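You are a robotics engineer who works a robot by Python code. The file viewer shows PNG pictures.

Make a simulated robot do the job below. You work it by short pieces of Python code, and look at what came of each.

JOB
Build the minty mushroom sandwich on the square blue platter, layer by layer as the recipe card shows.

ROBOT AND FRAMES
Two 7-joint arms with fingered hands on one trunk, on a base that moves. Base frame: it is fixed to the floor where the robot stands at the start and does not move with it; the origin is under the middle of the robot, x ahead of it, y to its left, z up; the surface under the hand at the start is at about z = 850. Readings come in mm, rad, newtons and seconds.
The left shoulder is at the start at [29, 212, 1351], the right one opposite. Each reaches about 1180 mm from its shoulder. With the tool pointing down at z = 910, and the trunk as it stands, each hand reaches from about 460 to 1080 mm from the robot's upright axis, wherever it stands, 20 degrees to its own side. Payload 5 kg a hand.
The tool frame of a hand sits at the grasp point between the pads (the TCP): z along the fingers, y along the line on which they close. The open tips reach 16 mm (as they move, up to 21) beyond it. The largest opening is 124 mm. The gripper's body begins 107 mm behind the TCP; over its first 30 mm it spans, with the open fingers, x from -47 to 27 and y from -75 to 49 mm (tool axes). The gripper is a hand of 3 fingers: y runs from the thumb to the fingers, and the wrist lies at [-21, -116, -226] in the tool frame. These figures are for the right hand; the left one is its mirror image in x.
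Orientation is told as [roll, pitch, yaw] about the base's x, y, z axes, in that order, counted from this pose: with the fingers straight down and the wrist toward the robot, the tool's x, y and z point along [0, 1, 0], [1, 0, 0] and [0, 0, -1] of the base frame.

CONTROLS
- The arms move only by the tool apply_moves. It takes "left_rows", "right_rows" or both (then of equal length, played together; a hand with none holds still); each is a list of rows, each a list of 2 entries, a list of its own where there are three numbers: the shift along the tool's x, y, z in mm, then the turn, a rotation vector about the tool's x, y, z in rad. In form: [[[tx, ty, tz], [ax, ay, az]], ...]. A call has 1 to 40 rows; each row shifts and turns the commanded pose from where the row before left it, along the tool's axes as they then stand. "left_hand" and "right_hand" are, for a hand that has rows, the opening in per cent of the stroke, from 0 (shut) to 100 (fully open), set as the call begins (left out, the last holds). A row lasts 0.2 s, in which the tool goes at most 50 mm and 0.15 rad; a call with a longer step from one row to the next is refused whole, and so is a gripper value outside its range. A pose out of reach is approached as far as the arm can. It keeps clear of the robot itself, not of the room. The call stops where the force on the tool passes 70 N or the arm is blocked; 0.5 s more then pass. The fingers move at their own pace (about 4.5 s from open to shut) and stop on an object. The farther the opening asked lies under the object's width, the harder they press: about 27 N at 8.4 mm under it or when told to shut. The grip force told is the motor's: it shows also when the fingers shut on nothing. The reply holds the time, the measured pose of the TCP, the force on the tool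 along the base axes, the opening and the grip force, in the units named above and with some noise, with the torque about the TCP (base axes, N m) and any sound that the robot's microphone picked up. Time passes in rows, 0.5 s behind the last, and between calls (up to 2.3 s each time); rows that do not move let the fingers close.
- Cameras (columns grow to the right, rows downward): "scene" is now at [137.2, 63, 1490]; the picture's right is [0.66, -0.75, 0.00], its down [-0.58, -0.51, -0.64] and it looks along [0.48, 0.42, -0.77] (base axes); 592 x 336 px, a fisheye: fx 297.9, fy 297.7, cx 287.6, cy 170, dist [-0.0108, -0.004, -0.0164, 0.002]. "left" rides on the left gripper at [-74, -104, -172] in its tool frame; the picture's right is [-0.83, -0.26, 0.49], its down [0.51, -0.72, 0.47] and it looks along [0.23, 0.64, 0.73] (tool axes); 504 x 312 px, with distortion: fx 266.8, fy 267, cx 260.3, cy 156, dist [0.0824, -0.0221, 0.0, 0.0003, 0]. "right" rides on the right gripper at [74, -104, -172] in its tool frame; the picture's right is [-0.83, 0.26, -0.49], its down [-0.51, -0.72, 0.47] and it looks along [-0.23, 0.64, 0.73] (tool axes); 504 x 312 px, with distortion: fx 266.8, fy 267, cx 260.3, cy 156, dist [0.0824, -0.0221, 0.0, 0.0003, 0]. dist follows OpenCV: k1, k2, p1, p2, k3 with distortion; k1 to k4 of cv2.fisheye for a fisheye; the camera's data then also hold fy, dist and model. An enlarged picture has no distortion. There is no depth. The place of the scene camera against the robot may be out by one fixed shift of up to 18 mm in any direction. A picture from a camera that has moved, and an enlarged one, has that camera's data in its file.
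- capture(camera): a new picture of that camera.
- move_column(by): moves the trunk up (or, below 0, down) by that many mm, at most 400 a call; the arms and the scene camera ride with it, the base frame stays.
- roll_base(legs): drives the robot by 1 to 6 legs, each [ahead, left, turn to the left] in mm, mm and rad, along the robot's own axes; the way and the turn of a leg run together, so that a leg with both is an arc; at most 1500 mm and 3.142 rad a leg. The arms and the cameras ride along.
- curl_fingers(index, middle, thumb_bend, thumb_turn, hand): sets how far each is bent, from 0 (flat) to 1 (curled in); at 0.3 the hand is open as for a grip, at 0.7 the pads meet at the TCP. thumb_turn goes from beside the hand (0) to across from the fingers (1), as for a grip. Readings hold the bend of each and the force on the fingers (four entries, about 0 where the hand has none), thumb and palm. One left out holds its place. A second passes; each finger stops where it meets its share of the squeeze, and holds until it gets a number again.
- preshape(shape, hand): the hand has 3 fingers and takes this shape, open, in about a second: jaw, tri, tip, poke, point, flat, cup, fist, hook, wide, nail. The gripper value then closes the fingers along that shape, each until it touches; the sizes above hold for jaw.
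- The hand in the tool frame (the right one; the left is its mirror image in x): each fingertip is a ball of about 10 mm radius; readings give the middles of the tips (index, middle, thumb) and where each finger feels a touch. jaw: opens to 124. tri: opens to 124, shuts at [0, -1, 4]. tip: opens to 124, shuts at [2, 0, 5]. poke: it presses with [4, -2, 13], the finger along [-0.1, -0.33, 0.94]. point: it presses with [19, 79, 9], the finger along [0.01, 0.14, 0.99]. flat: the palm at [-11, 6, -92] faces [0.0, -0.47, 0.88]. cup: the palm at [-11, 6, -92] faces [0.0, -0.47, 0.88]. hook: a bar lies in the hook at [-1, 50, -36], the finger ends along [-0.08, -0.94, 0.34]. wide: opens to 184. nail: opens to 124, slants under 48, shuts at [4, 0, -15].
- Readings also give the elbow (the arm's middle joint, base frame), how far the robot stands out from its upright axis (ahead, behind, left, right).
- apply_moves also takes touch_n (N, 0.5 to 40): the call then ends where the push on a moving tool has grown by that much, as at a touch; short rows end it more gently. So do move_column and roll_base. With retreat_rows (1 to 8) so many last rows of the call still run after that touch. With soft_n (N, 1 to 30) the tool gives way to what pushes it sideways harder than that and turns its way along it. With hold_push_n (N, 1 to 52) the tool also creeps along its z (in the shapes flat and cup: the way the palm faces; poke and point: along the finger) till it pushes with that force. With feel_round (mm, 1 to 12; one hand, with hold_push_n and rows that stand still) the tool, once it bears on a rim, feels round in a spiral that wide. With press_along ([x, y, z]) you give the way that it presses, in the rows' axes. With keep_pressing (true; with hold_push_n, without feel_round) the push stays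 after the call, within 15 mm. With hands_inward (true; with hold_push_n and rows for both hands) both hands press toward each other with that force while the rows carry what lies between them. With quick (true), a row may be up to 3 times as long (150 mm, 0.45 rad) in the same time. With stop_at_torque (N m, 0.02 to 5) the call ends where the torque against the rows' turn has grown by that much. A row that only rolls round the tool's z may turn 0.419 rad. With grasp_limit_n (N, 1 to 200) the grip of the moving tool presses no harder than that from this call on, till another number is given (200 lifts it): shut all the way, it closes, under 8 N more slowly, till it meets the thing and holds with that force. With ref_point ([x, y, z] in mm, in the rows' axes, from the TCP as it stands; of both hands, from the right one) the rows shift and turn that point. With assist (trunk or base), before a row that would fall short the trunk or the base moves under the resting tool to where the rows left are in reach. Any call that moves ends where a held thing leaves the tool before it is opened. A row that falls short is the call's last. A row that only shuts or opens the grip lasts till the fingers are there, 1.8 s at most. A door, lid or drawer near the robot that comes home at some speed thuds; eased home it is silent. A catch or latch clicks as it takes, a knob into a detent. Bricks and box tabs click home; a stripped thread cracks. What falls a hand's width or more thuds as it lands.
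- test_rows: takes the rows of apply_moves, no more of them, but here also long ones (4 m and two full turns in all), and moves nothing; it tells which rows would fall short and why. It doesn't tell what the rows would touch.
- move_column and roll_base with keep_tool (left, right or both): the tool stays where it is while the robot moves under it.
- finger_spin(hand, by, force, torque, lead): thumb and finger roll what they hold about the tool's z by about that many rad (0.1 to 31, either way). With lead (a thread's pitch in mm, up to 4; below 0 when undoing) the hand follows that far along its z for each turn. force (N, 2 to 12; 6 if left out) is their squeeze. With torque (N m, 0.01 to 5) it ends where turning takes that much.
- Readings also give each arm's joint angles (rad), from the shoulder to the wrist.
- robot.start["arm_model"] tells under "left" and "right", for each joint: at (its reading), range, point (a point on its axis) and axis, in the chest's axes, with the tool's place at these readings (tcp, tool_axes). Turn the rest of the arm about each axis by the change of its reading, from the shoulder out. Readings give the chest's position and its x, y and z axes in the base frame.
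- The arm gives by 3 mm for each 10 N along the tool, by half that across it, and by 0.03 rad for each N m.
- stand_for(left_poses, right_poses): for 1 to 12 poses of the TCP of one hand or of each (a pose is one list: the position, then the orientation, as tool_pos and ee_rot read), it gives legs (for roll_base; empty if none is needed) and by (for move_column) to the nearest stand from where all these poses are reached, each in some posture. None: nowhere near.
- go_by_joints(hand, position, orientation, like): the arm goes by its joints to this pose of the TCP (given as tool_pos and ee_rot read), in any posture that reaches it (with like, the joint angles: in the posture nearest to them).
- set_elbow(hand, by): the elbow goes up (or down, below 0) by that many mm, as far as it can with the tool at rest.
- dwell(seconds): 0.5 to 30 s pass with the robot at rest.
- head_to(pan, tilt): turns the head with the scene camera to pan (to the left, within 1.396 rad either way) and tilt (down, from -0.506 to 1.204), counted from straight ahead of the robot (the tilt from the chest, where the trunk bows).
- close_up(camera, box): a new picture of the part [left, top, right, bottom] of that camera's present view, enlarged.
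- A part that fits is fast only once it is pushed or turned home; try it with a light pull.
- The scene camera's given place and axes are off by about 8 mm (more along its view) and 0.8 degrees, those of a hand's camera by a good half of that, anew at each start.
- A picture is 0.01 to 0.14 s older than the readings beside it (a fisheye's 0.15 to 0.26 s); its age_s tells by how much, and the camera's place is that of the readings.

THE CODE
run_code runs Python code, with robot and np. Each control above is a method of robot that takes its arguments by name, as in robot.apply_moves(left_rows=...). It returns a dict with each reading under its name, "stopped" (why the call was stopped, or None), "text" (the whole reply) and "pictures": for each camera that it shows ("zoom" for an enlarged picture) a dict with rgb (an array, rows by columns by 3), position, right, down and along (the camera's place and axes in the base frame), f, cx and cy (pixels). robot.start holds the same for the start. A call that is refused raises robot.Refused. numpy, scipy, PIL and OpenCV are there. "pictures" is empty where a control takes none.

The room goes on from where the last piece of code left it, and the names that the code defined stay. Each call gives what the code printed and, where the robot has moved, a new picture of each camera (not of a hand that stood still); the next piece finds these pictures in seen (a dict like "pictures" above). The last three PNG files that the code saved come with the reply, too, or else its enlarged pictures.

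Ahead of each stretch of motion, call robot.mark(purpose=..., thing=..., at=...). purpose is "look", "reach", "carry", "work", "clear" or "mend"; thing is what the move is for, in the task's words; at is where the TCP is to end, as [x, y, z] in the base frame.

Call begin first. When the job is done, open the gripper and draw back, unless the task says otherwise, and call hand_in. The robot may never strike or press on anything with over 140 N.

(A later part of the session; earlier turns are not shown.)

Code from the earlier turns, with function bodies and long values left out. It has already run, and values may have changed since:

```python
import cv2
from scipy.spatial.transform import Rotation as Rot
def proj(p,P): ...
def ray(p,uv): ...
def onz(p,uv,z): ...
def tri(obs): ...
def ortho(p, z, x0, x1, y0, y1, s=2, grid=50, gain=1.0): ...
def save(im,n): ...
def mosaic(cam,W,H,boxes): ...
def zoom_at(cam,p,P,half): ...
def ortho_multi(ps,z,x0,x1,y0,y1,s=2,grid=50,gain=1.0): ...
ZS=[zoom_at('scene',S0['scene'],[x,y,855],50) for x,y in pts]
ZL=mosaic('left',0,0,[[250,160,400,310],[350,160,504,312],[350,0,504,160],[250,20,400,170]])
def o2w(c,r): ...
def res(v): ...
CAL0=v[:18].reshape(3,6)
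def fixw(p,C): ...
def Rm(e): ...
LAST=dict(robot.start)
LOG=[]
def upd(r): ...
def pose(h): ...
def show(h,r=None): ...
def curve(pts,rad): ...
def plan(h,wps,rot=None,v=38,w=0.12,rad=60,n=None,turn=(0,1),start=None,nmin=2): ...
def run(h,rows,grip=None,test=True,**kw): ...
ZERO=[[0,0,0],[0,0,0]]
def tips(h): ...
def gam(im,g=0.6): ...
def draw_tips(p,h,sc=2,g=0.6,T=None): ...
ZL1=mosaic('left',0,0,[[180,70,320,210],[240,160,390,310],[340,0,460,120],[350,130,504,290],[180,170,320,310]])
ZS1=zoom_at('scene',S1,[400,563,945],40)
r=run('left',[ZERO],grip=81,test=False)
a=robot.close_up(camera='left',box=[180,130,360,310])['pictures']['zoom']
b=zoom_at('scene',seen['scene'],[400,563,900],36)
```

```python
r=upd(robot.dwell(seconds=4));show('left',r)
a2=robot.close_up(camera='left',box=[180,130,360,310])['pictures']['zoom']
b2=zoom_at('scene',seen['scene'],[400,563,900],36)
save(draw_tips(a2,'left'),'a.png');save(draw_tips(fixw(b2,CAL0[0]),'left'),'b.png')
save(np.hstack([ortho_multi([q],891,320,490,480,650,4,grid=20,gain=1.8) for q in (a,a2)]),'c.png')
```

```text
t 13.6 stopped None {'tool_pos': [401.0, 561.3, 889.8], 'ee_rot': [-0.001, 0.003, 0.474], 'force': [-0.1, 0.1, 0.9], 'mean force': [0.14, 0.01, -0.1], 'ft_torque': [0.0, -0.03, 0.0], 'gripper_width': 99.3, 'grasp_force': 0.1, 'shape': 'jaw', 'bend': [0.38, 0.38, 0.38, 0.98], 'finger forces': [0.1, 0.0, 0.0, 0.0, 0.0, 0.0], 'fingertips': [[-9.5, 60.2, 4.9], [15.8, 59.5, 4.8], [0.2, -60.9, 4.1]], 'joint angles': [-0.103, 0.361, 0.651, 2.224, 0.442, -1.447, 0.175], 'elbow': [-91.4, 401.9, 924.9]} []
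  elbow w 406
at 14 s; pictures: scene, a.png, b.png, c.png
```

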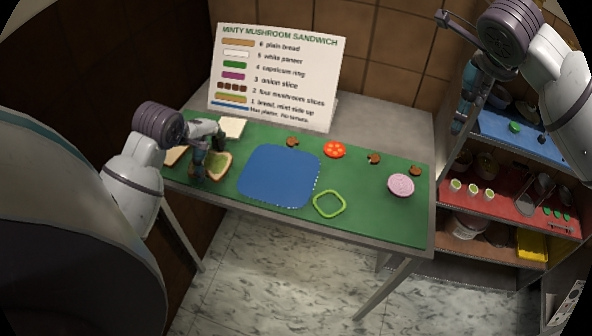

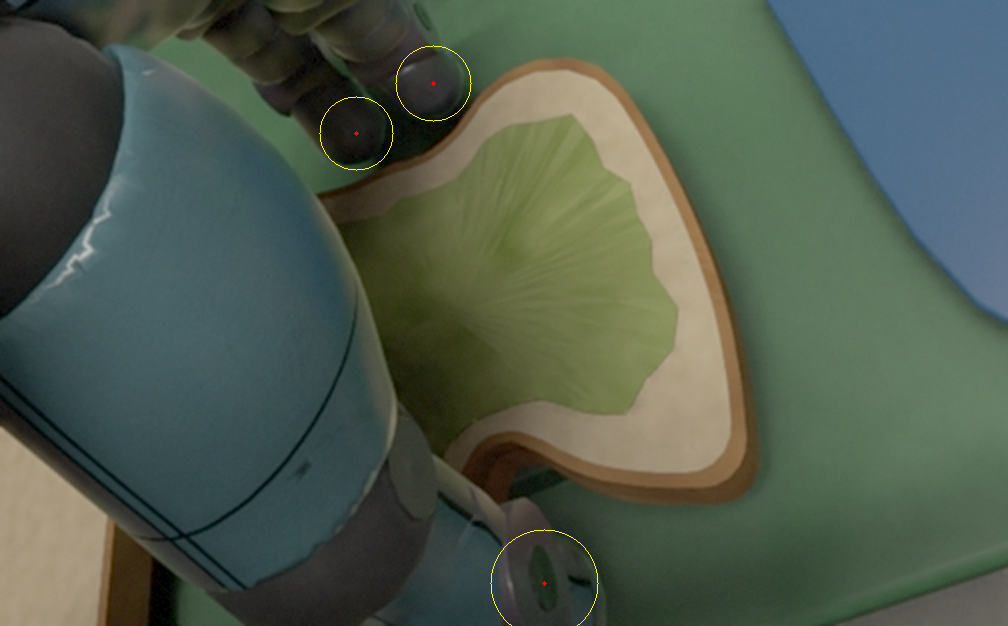

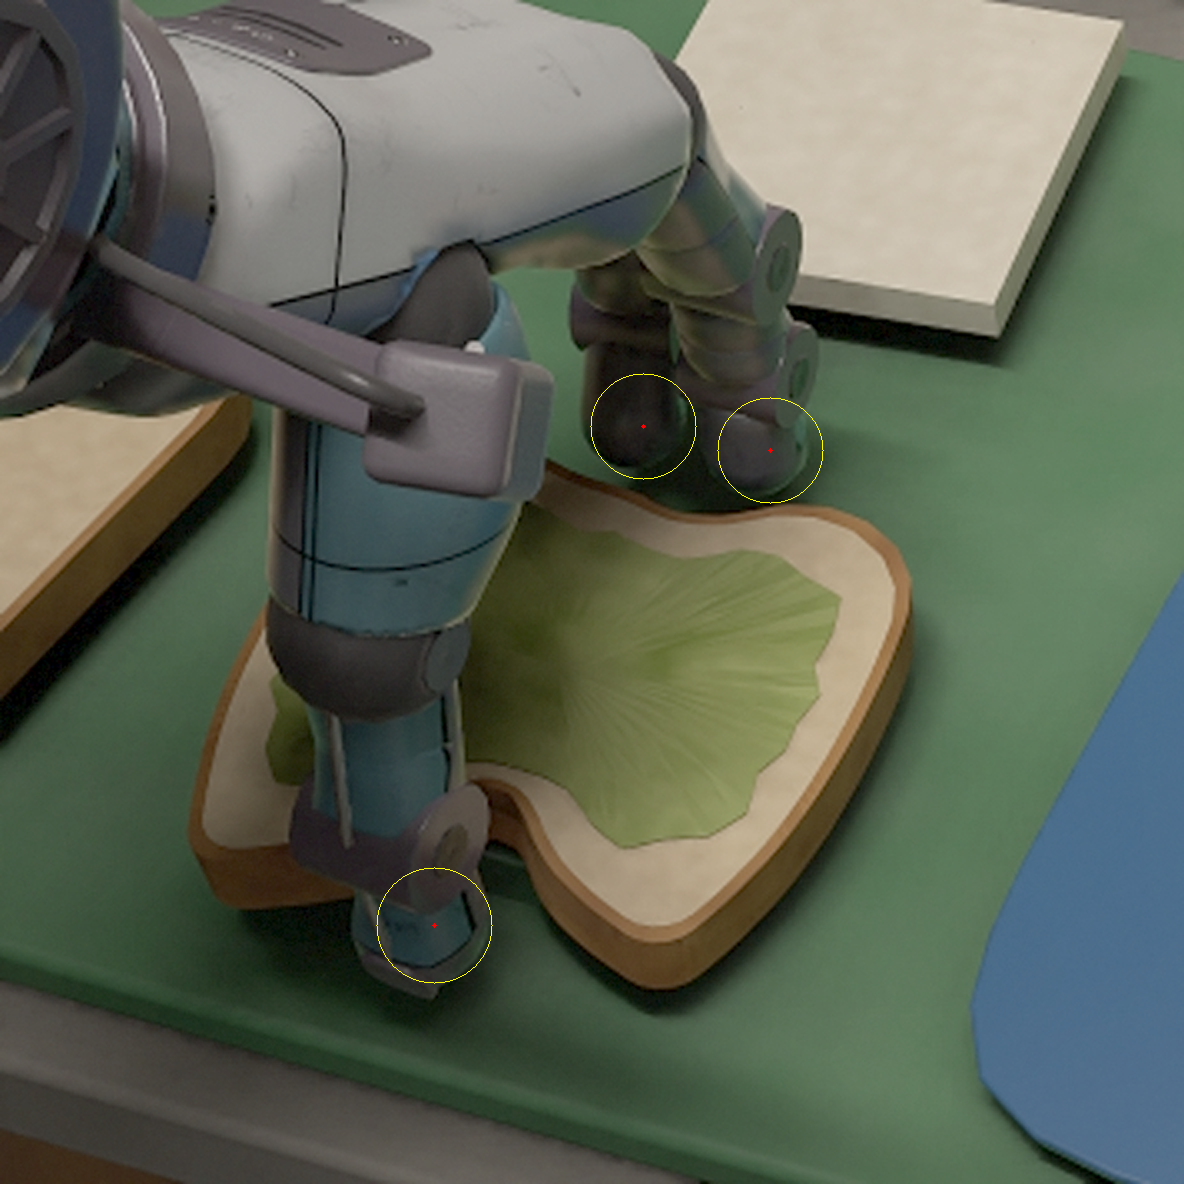

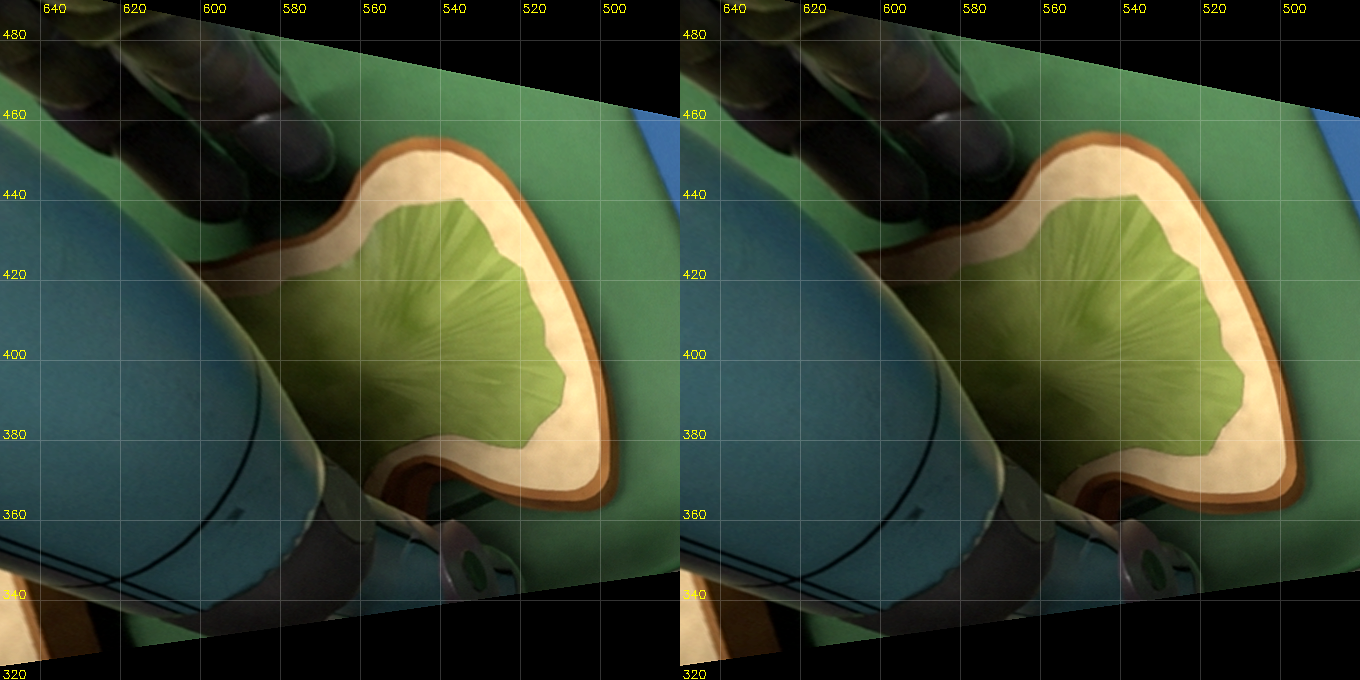

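```python
r=upd(robot.dwell(seconds=8));show('left',r)
a3=robot.close_up(camera='left',box=[180,130,360,310])['pictures']['zoom']
save(np.hstack([ortho_multi([q],891,320,490,480,650,4,grid=20,gain=1.8) for q in (a2,a3)]),'c.png')
```

```text
t 21.6 stopped None {'tool_pos': [401.0, 561.4, 889.8], 'ee_rot': [-0.001, 0.003, 0.474], 'force': [-0.2, -0.2, -0.6], 'mean force': [0.07, -0.06, 0.06], 'ft_torque': [0.0, 0.01, -0.01], 'gripper_width': 99.3, 'grasp_force': 0.0, 'shape': 'jaw', 'bend': [0.38, 0.38, 0.38, 0.98], 'finger forces': [0.1, 0.1, 0.0, 0.0, 0.0, 0.0], 'fingertips': [[-9.5, 60.2, 4.9], [15.8, 59.5, 4.8], [0.2, -60.9, 4.1]], 'joint angles': [-0.103, 0.361, 0.651, 2.224, 0.442, -1.447, 0.175], 'elbow': [-91.4, 401.9, 924.9]} []
  elbow w 406
at 22 s; pictures: scene, c.png
```

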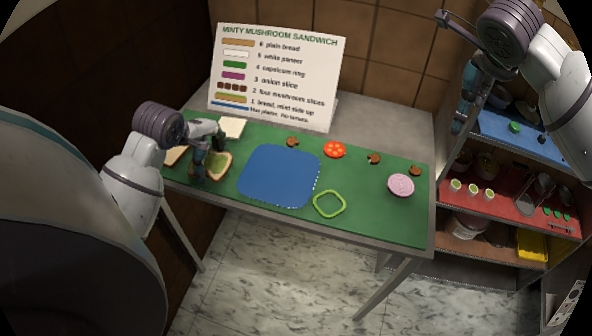

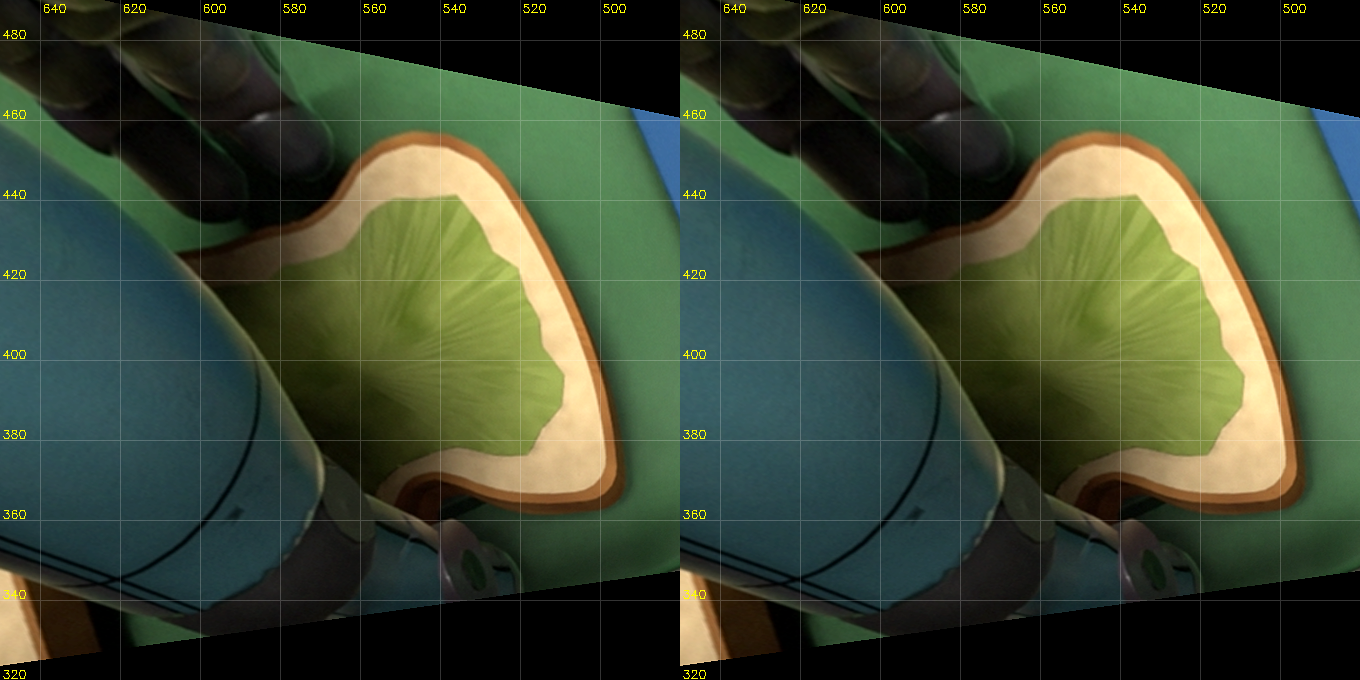

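```python
b2f=fixw(b2,CAL0[0])
for n,ua,ub in [('centre',(462,318),(565,672)),('farR',(571,115),(839,598)),('nearR',(627,413),(625,848)),('r2',(630,184),(816,668)),('dent',(503,433),(490,780))]:
    X,e=tri([(a2,np.array(ua)/2),(b2f,np.array(ub)/2)]);print(n,X.round(1),np.round(e,1))
Zf=fixw(ZS1,CAL0[0])
for n,ua,ub in [('centre',(405,292),(628,790)),('farR',(511,94),(887,724)),('nearR',(601,427),(684,988))]:
    X,e=tri([(ZL1[1],np.array(ua)/2),(Zf,np.array(ub)/2)]);print('before',n,X.round(1),np.round(e,1))
ZL2=mosaic('left',0,0,[[310,0,504,130],[310,100,504,260],[340,0,430,50],[200,40,300,140]])
b3=zoom_at('scene',seen['scene'],[385,550,885],20)
save(cv2.resize(gam(b3['rgb']),None,fx=1.6,fy=1.6,interpolation=cv2.INTER_CUBIC),'a.png')
save(np.hstack([ortho_multi(q,878,360,660,270,540,2.5,grid=25,gain=1.6) for q in (ZL2,[fixw(p,CAL0[0]) for p in ZS])]),'c.png')
save(np.hstack([ortho_multi(q,878,360,660,270,540,2.5,grid=25,gain=1.6) for q in (ZL,ZL1)]),'d.png')
```

```text
centre [391.2 550.1 901.2] [0.1 0.1]
farR [437.8 533.2 895.9] [0.2 0.2]
nearR [375.7 516.1 895.2] [0. 0.]
r2 [416.6 513.6 907.7] [1.5 1.5]
dent [368.8 539.5 900. ] [1.8 1.8]
before centre [399.5 558.3 898.9] [0.8 0.8]
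before farR [447.9 539.7 893.6] [0.5 0.5]
before nearR [377.3 516.1 892.6] [0.2 0.2]
at 22 s; pictures: a.png, c.png, d.png
```

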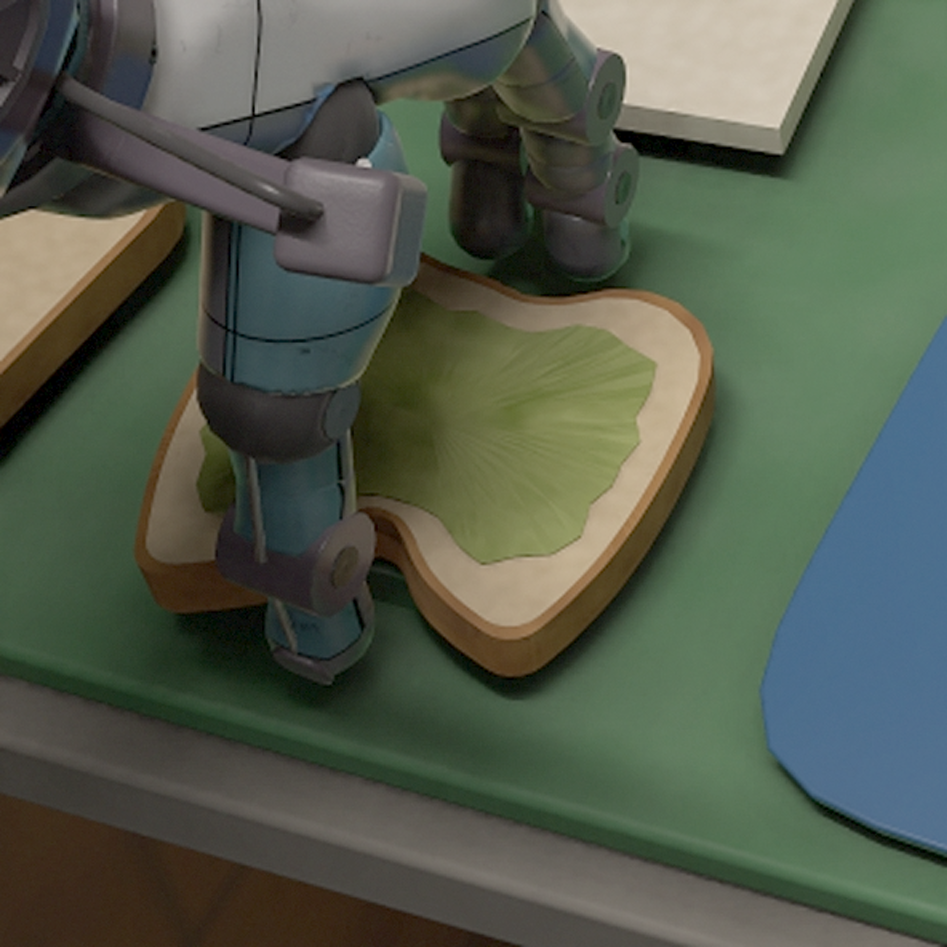

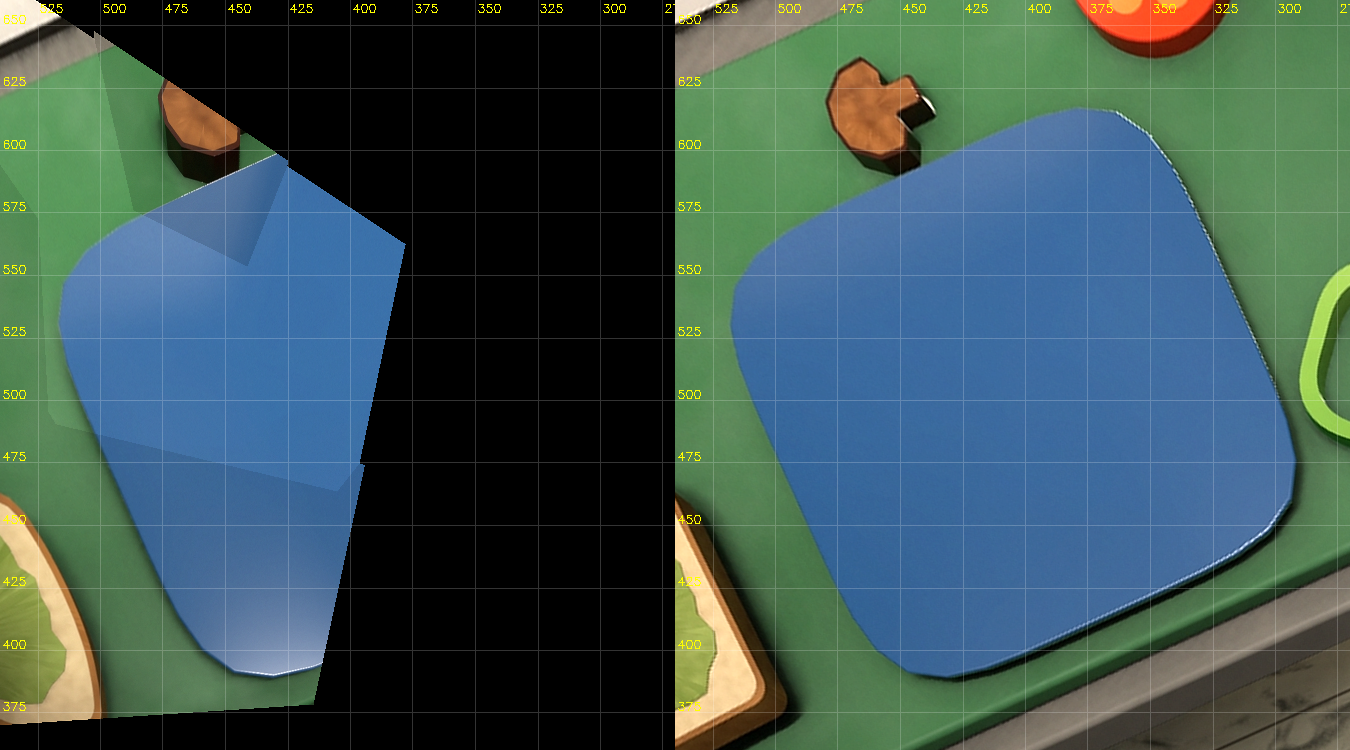

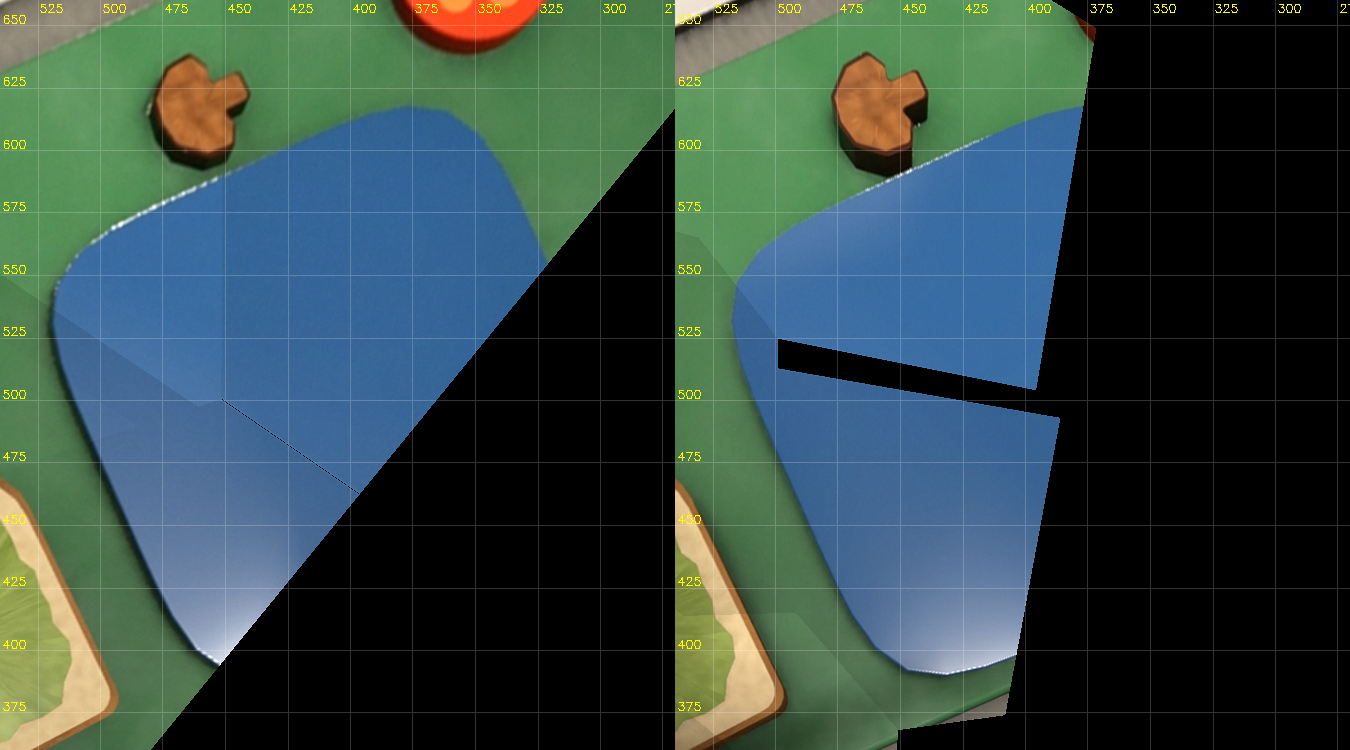

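```python
robot.mark(purpose='mend',thing='bread with mint side up',at=[401,562,890])
r=run('left',[ZERO],grip=49,grasp_limit_n=3,test=False)
a4=robot.close_up(camera='left',box=[180,130,360,310])['pictures']['zoom']
robot.mark(purpose='carry',thing='bread with mint side up',at=[503,405,888])
p,_=pose('left')
r=run('left',plan('left',[p+[0,0,20],p+[5,-8,34]],v=9,rad=15))
a5=robot.close_up(camera='left',box=[180,130,360,310])['pictures']['zoom']
b5=zoom_at('scene',seen['scene'],[405,555,920],36)
save(np.hstack([draw_tips(a4,'left',sc=1.4,T=[]),draw_tips(a5,'left',sc=1.4)]),'a.png');save(draw_tips(fixw(b5,CAL0[0]),'left',sc=1.5),'b.png')
```

```text
t 22.9 stopped None {'tool_pos': [400.9, 561.3, 889.9], 'ee_rot': [-0.001, 0.003, 0.474], 'force': [0.1, -0.4, 0.5], 'mean force': [0.09, -0.1, 0.29], 'ft_torque': [-0.03, -0.02, 0.01], 'gripper_width': 68.4, 'grasp_force': 2.6, 'shape': 'jaw', 'bend': [0.48, 0.48, 0.48, 1.0], 'finger forces': [0.0, 0.0, 0.1, 0.0, 0.0, 0.0], 'fingertips': [[-9.2, 43.5, 4.6], [15.4, 44.7, 4.9], [-0.5, -43.5, 4.2]], 'joint angles': [-0.103, 0.361, 0.651, 2.224, 0.442, -1.447, 0.175], 'elbow': [-91.4, 401.9, 924.9]} []
  elbow w 406
t 24.3 stopped stopped in row 6 (left hand): the held thing left the tool; the commanded pose is now the measured one {'tool_pos': [404.3, 555.9, 919.4], 'ee_rot': [0.001, 0.002, 0.476], 'force': [0.3, -0.5, -0.5], 'ft_torque': [0.02, 0.02, -0.02], 'gripper_width': 59.6, 'grasp_force': 0.1, 'shape': 'jaw', 'bend': [0.5, 0.5, 0.51, 1.0], 'finger forces': [0.0, 0.1, 0.1, 0.0, 0.0, 0.0], 'fingertips': [[-8.5, 40.0, 4.7], [15.6, 40.3, 4.7], [0.6, -40.9, 4.3]], 'joint angles': [-0.08, 0.389, 0.658, 2.264, 0.456, -1.517, 0.202], 'elbow': [-81.3, 411.8, 931.8]} []
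  elbow w 411
at 24 s; pictures: scene, left, a.png, b.png
```

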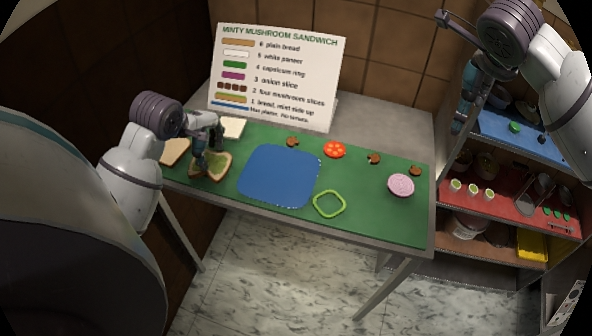

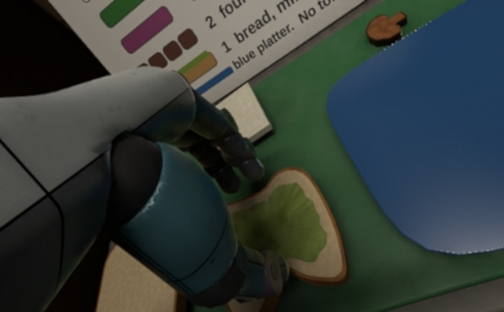

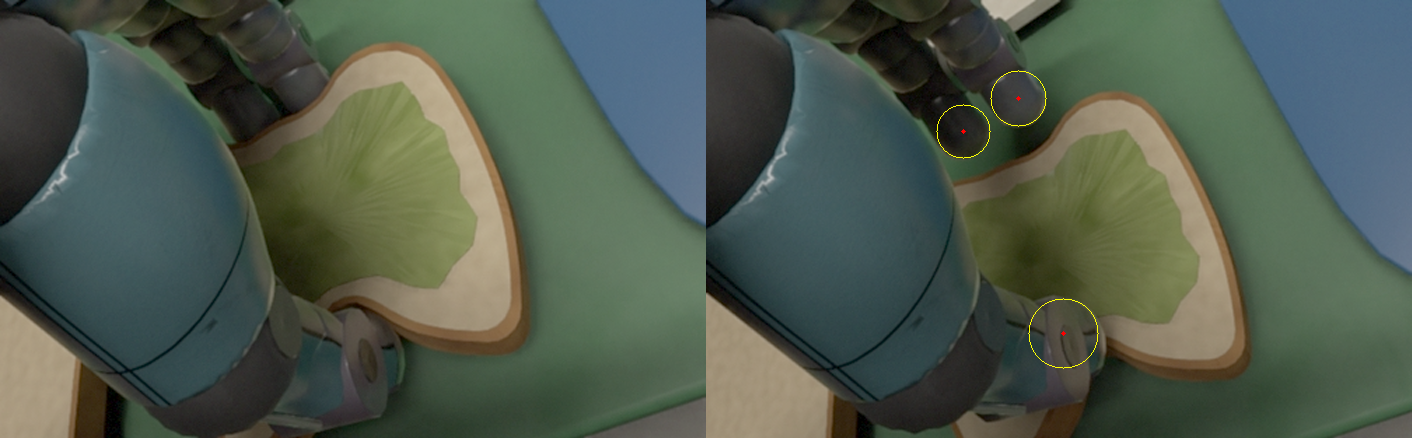

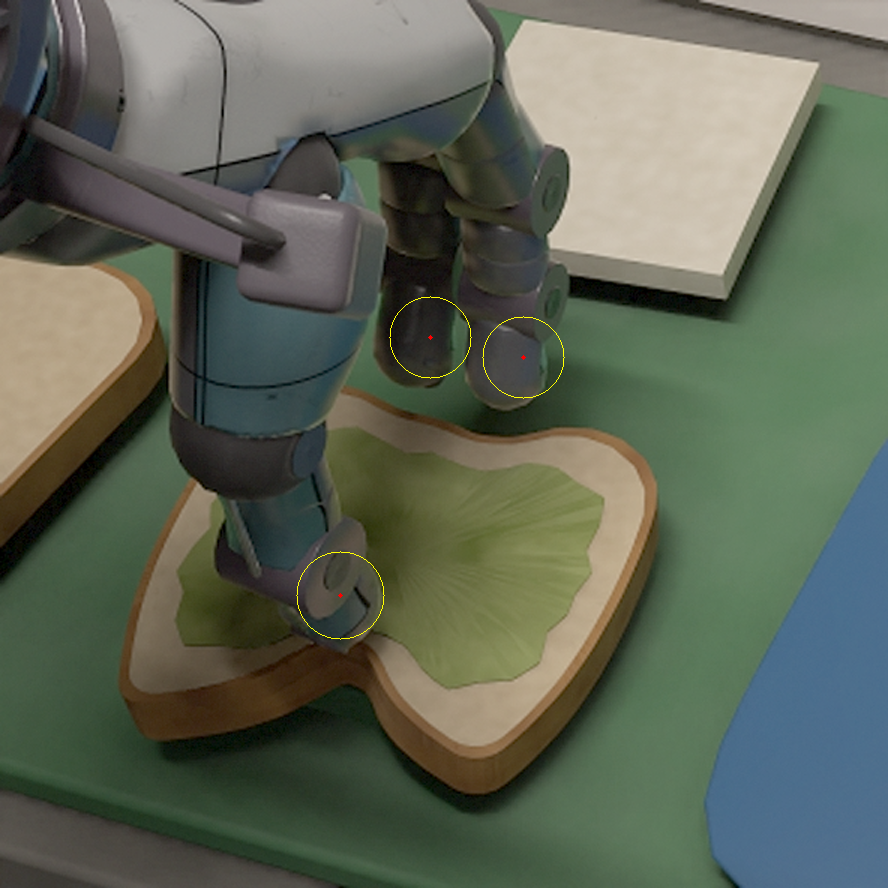

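```python
print(r['text'][:400])
a6=robot.close_up(camera='left',box=[180,130,360,310])['pictures']['zoom']
a6b=robot.close_up(camera='left',box=[200,200,360,312])['pictures']['zoom']
rr=robot.close_up(camera='scene',box=[182,135,238,191]);b6=rr['pictures']['zoom']
print(rr['text'][:300]); print(a5['position'],a6['position'])
save(np.hstack([ortho_multi(q,891,320,490,480,650,4,grid=20,gain=1.8) for q in ([a3],[a6,a6b])]),'c.png')
save(np.hstack([ortho_multi([fixw(q,CAL0[0])],891,320,490,480,650,4,grid=20,gain=1.8) for q in (b2,b6)]),'d.png')
save(np.hstack([draw_tips(a4,'left',sc=3,T=[])[100:800,350:1200],]),'a.png')
```

```text
t: 24.3
left_tool_pos: [404.3, 555.9, 919.4]
left_ee_rot: [0.001, 0.002, 0.476]
left_force: [0.3, -0.5, -0.5]
left_ft_torque: [0.02, 0.02, -0.02]
left_gripper_width: 59.6
left_grasp_force: 0.1
left_shape: jaw
left_bend: [0.5, 0.5, 0.51, 1.0]
left_finger forces: [0.0, 0.1, 0.1, 0.0, 0.0, 0.0]
left_fingertips: [[-8.5, 40.0, 4.7], [15.6, 40.3, 4.7], [0.6, -40.9, 4.3]]
left_joint angles: [-0.08, 0.389
7.41 times; it has an f, cx and cy of its own
[ 346.6  443.2 1089.4] [ 346.6  443.2 1089.4]
at 24 s; pictures: c.png, d.png, a.png
```

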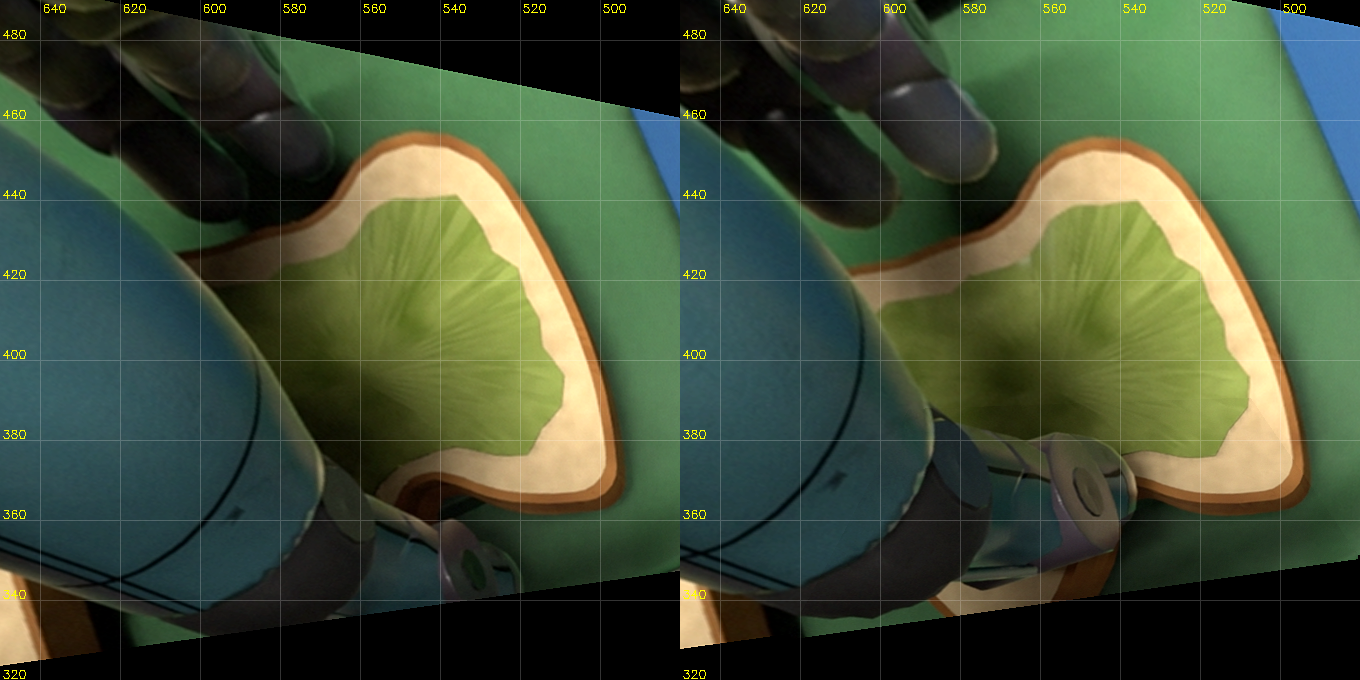

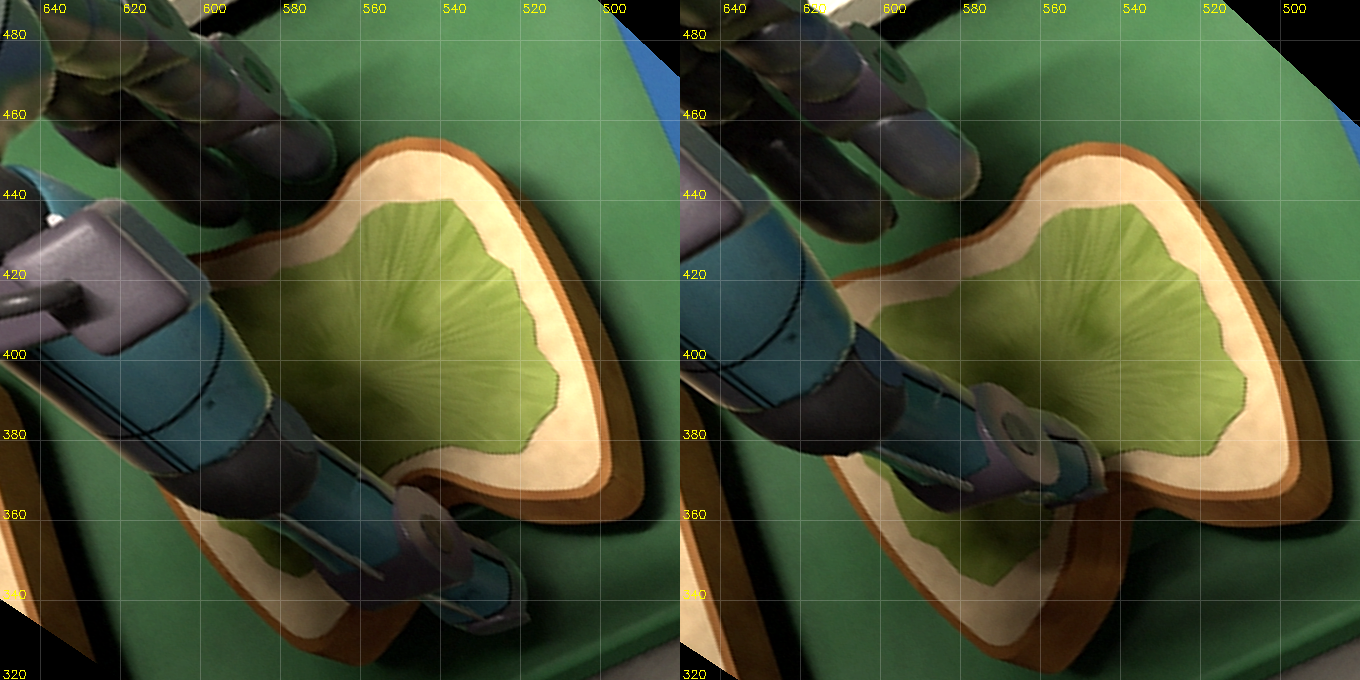

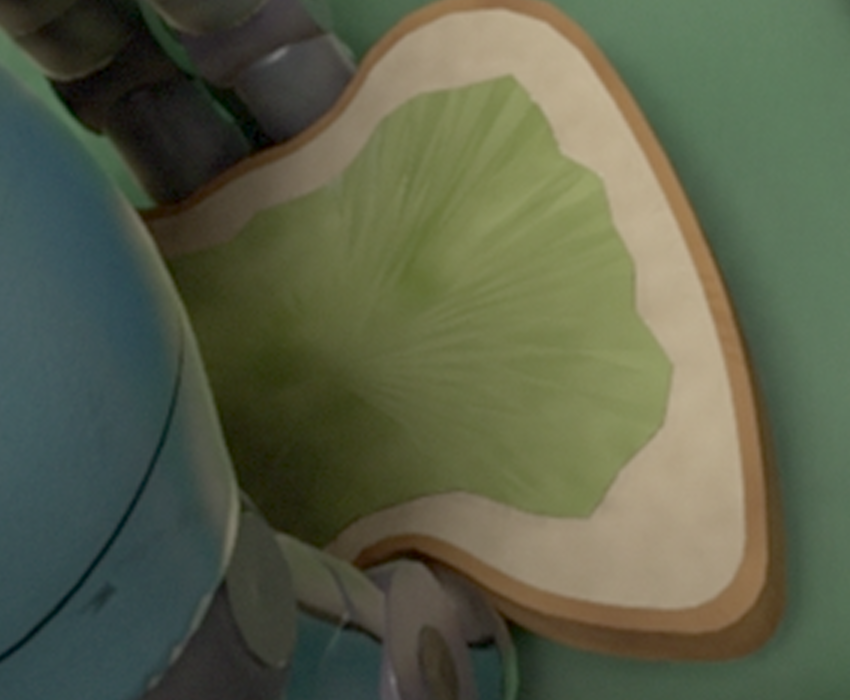

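```python
AM=robot.start['arm_model']
def fk(h,q):
    m=AM[h];A=np.array(LAST['chest axes']).T;c=np.array(LAST['chest position'])
    R=np.eye(3);t=np.zeros(3);pts=[];axs=[]
    for i in range(7):
        p=R@np.array(m['point'][i])+t;a=R@np.array(m['axis'][i]);pts.append(A@p+c);axs.append(A@a)
        Q=Rot.from_rotvec(a*(q[i]-m['at'][i])).as_matrix();R=Q@R;t=Q@(t-p)+p
    return A@(R@np.array(m['tcp'])+t)+c,A@R@np.array(m['tool_axes']).T,np.array(pts),np.array(axs)
def sim(h,rows,q=None):
    q=np.array(LAST[h+'_joint angles'] if q is None else q,float);p,R,_,_=fk(h,q);out=[]
    for t,a in rows:
        for s in range(4):
            p=p+R@np.array(t)/4 if False else p
        p=p+R@np.array(t);R=R@Rot.from_rotvec(a).as_matrix()
        for it in range(12):
            pp,RR,P,X=fk(h,q);e=np.r_[(p-pp)/1000,Rot.from_matrix(R@RR.T).as_rotvec()]
            J=np.vstack([np.cross(X,pp-P).T/1000,X.T]);q=q+np.linalg.pinv(J)@e*(0.4 if it<8 else 1)
        P=fk(h,q)[2];out.append((q.copy(),P[3].copy()))
    return out
st=(np.array(robot.start['left_tool_pos']),Rm(robot.start['left_ee_rot']))
o=sim('left',plan('left',[[399,562,1010],[399,562,955]],[0,0,np.radians(28.5)],rad=90,start=st),robot.start['left_joint angles']);print('sim',o[-1],'real',LOG[0]['left_joint angles'],LOG[0]['left_elbow'])
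rows=plan('left',[[396.6,557.9,919]],[0,0,np.radians(-64)],w=0.14)
print(len(rows),robot.test_rows(left_rows=rows)['text'])
for q,e in sim('left',rows)[::2]:print(q,e.round(),round(-e[0]*0.391+e[1]*0.9205))
```

```text
sim (array([-0.055,  0.422,  0.7  ,  2.305,  0.485, -1.601,  0.232]), array([-67.024, 427.913, 934.477])) real [-0.058, 0.419, 0.702, 2.302, 0.482, -1.599, 0.23] [-69.2, 428.2, 935.4]
14 every row is in reach
left fingertips at the last pose, as now bent (base frame): [[408.0, 518.0, 914.0], [429.0, 529.0, 914.0], [379.0, 595.0, 915.0]]
[-0.087  0.397  0.664  2.259  0.487 -1.506  0.175] [-82. 416. 932.] 415
[-0.13   0.454  0.694  2.219  0.682 -1.448 -0.009] [-96. 441. 950.] 444
[-0.166  0.526  0.714  2.157  0.907 -1.411 -0.247] [-103.  471.  971.] 474
[-0.182  0.598  0.715  2.085  1.111 -1.417 -0.495] [-102.  500.  991.] 500
[-0.178  0.67   0.695  2.008  1.285 -1.462 -0.739] [ -91.  526. 1010.] 520
[-0.158  0.742  0.654  1.932  1.424 -1.536 -0.97 ] [ -75.  550. 1029.] 536
[-0.131  0.803  0.602  1.873  1.514 -1.61  -1.153] [ -58.  569. 1044.] 546
at 24 s; pictures: scene
```

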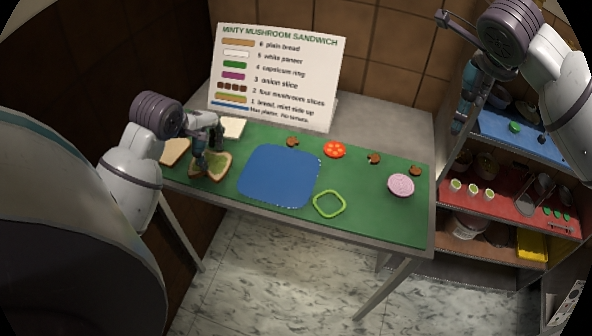

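```python
def ww(e): return round(-e[0]*0.391+e[1]*0.9205)
def sim_elbow(h,by,q=None):
    q=np.array(LAST[h+'_joint angles'] if q is None else q,float);p,R,P,_=fk(h,q);z0=P[3][2]
    for it in range(400):
        pp,RR,P,X=fk(h,q);J=np.vstack([np.cross(X,pp-P).T/1000,X.T]);n=np.linalg.svd(J)[2][-1]
        dz=(fk(h,q+n*0.005)[2][3][2]-P[3][2])
        if (P[3][2]-z0-by)*np.sign(by)>=0:break
        e=np.r_[(p-pp)/1000,Rot.from_matrix(R@RR.T).as_rotvec()]
        q=q+n*0.005*np.sign(dz*by)+np.linalg.pinv(J)@e
    return q,P[3]
for by in(-15,-25,-35):
    q,e=sim_elbow('left',by);o=sim('left',rows,q)
    print(by,q,e.round(),ww(e),'->',o[-1][0],o[-1][1].round(),ww(o[-1][1]))
rows2=plan('left',[[396.6,557.9,919]],[0,0,np.radians(118)],w=0.14)
print(len(rows2),robot.test_rows(left_rows=rows2)['text'])
for q,e in sim('left',rows2)[1::2]:print(q,e.round(),ww(e))
```

```text
-15 [-0.029  0.329  0.683  2.264  0.427 -1.552  0.128] [-61. 387. 914.] 380 -> [-0.073  0.757  0.61   1.864  1.478 -1.693 -1.186] [ -45.  554. 1025.] 528
-25 [ 0.009  0.285  0.704  2.264  0.404 -1.577  0.072] [-46. 368. 904.] 356 -> [-0.034  0.717  0.624  1.864  1.441 -1.746 -1.192] [ -36.  541. 1009.] 512
-35 [ 0.054  0.235  0.729  2.264  0.376 -1.604  0.006] [-28. 346. 895.] 329 -> [ 0.011  0.67   0.643  1.864  1.398 -1.808 -1.201] [-24. 525. 993.] 492
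14 every row is in reach
left fingertips at the last pose, as now bent (base frame): [[386.0, 597.0, 914.0], [364.0, 586.0, 914.0], [416.0, 522.0, 915.0]]
[-0.054  0.358  0.638  2.281  0.345 -1.559  0.298] [-69. 399. 921.] 394
[ 0.007  0.302  0.592  2.299  0.121 -1.657  0.479] [-44. 372. 906.] 360
[ 0.075  0.253  0.545  2.294 -0.096 -1.767  0.644] [-14. 349. 894.] 326
[ 0.147  0.213  0.504  2.267 -0.297 -1.881  0.796] [ 19. 329. 887.] 295
[ 0.222  0.179  0.479  2.22  -0.476 -1.993  0.938] [ 54. 313. 883.] 266
[ 0.296  0.152  0.472  2.16  -0.629 -2.1    1.073] [ 89. 299. 884.] 241
[ 0.332  0.14   0.476  2.127 -0.696 -2.15   1.138] [106. 294. 886.] 229
at 24 s; pictures: scene
```

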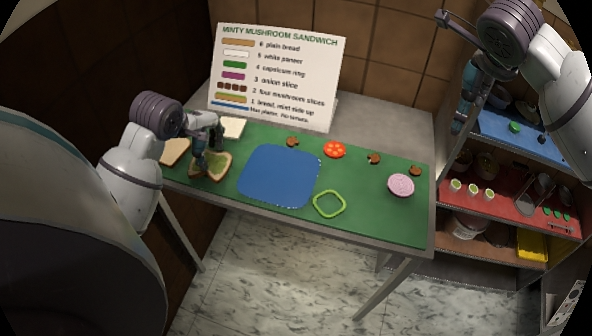

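```python
robot.mark(purpose='mend',thing='bread with mint side up',at=[397,558,882])
r=upd(robot.set_elbow(hand='left',by=-28));show('left',r)
rows=plan('left',[[396.6,557.9,915]],[0,0,np.radians(-64)],w=0.145)
o=sim('left',rows);print(max(ww(e) for q,e in o))
assert max(ww(e) for q,e in o)<522
r=run('left',rows,grip=100)
a7=robot.close_up(camera='left',box=[180,120,372,312])['pictures']['zoom']
b7=robot.close_up(camera='scene',box=[175,128,245,198])['pictures']['zoom']
def mark_o(im,P,x1,y1,s,rad=10,col=(0,255,255)):
    for t in np.atleast_2d(P): cv2.circle(im,(int(round((y1-t[1])*s)),int(round((x1-t[0])*s))),int(rad*s),col,1)
    return im
save(np.hstack([mark_o(ortho_multi([q],891,310,490,470,650,4,grid=20,gain=1.8),tips('left'),490,650,4) for q in (a7,fixw(b7,CAL0[0]))]),'c.png')
save(draw_tips(fixw(b7,CAL0[0]),'left'),'b.png');T7=tips('left');P7=pose('left')
save(draw_tips(a7,'left'),'a.png')
```

```text
t 25.4 stopped None {'tool_pos': [404.0, 556.3, 919.3], 'ee_rot': [-0.001, 0.003, 0.476], 'force': [0.0, -0.5, 0.0], 'ft_torque': [0.05, 0.01, -0.01], 'gripper_width': 59.9, 'grasp_force': 0.0, 'shape': 'jaw', 'bend': [0.5, 0.5, 0.51, 1.0], 'finger forces': [0.0, 0.0, 0.0, 0.1, 0.0, 0.0], 'fingertips': [[-8.5, 40.0, 4.7], [15.6, 40.3, 4.7], [0.6, -40.9, 4.3]], 'joint angles': [0.03, 0.26, 0.714, 2.262, 0.389, -1.588, 0.04], 'elbow': [-38.2, 353.8, 898.1]} []
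  elbow w 341
503
t 28.7 stopped None {'tool_pos': [397.7, 557.8, 915.3], 'ee_rot': [0.005, -0.001, -1.115], 'force': [0.0, -0.1, -0.4], 'ft_torque': [0.02, 0.01, -0.01], 'gripper_width': 117.2, 'grasp_force': 0.1, 'shape': 'jaw', 'bend': [0.31, 0.3, 0.34, 0.97], 'finger forces': [0.0, 0.0, 0.0, 0.1, 0.0, 0.0], 'fingertips': [[-8.8, 68.7, 3.5], [16.5, 70.9, 4.3], [-0.5, -72.7, 2.4]], 'joint angles': [-0.054, 0.733, 0.613, 1.862, 1.454, -1.712, -1.194], 'elbow': [-40.2, 549.1, 1014.8]} []
  elbow w 521
at 29 s; pictures: scene, left, c.png, b.png, a.png
```

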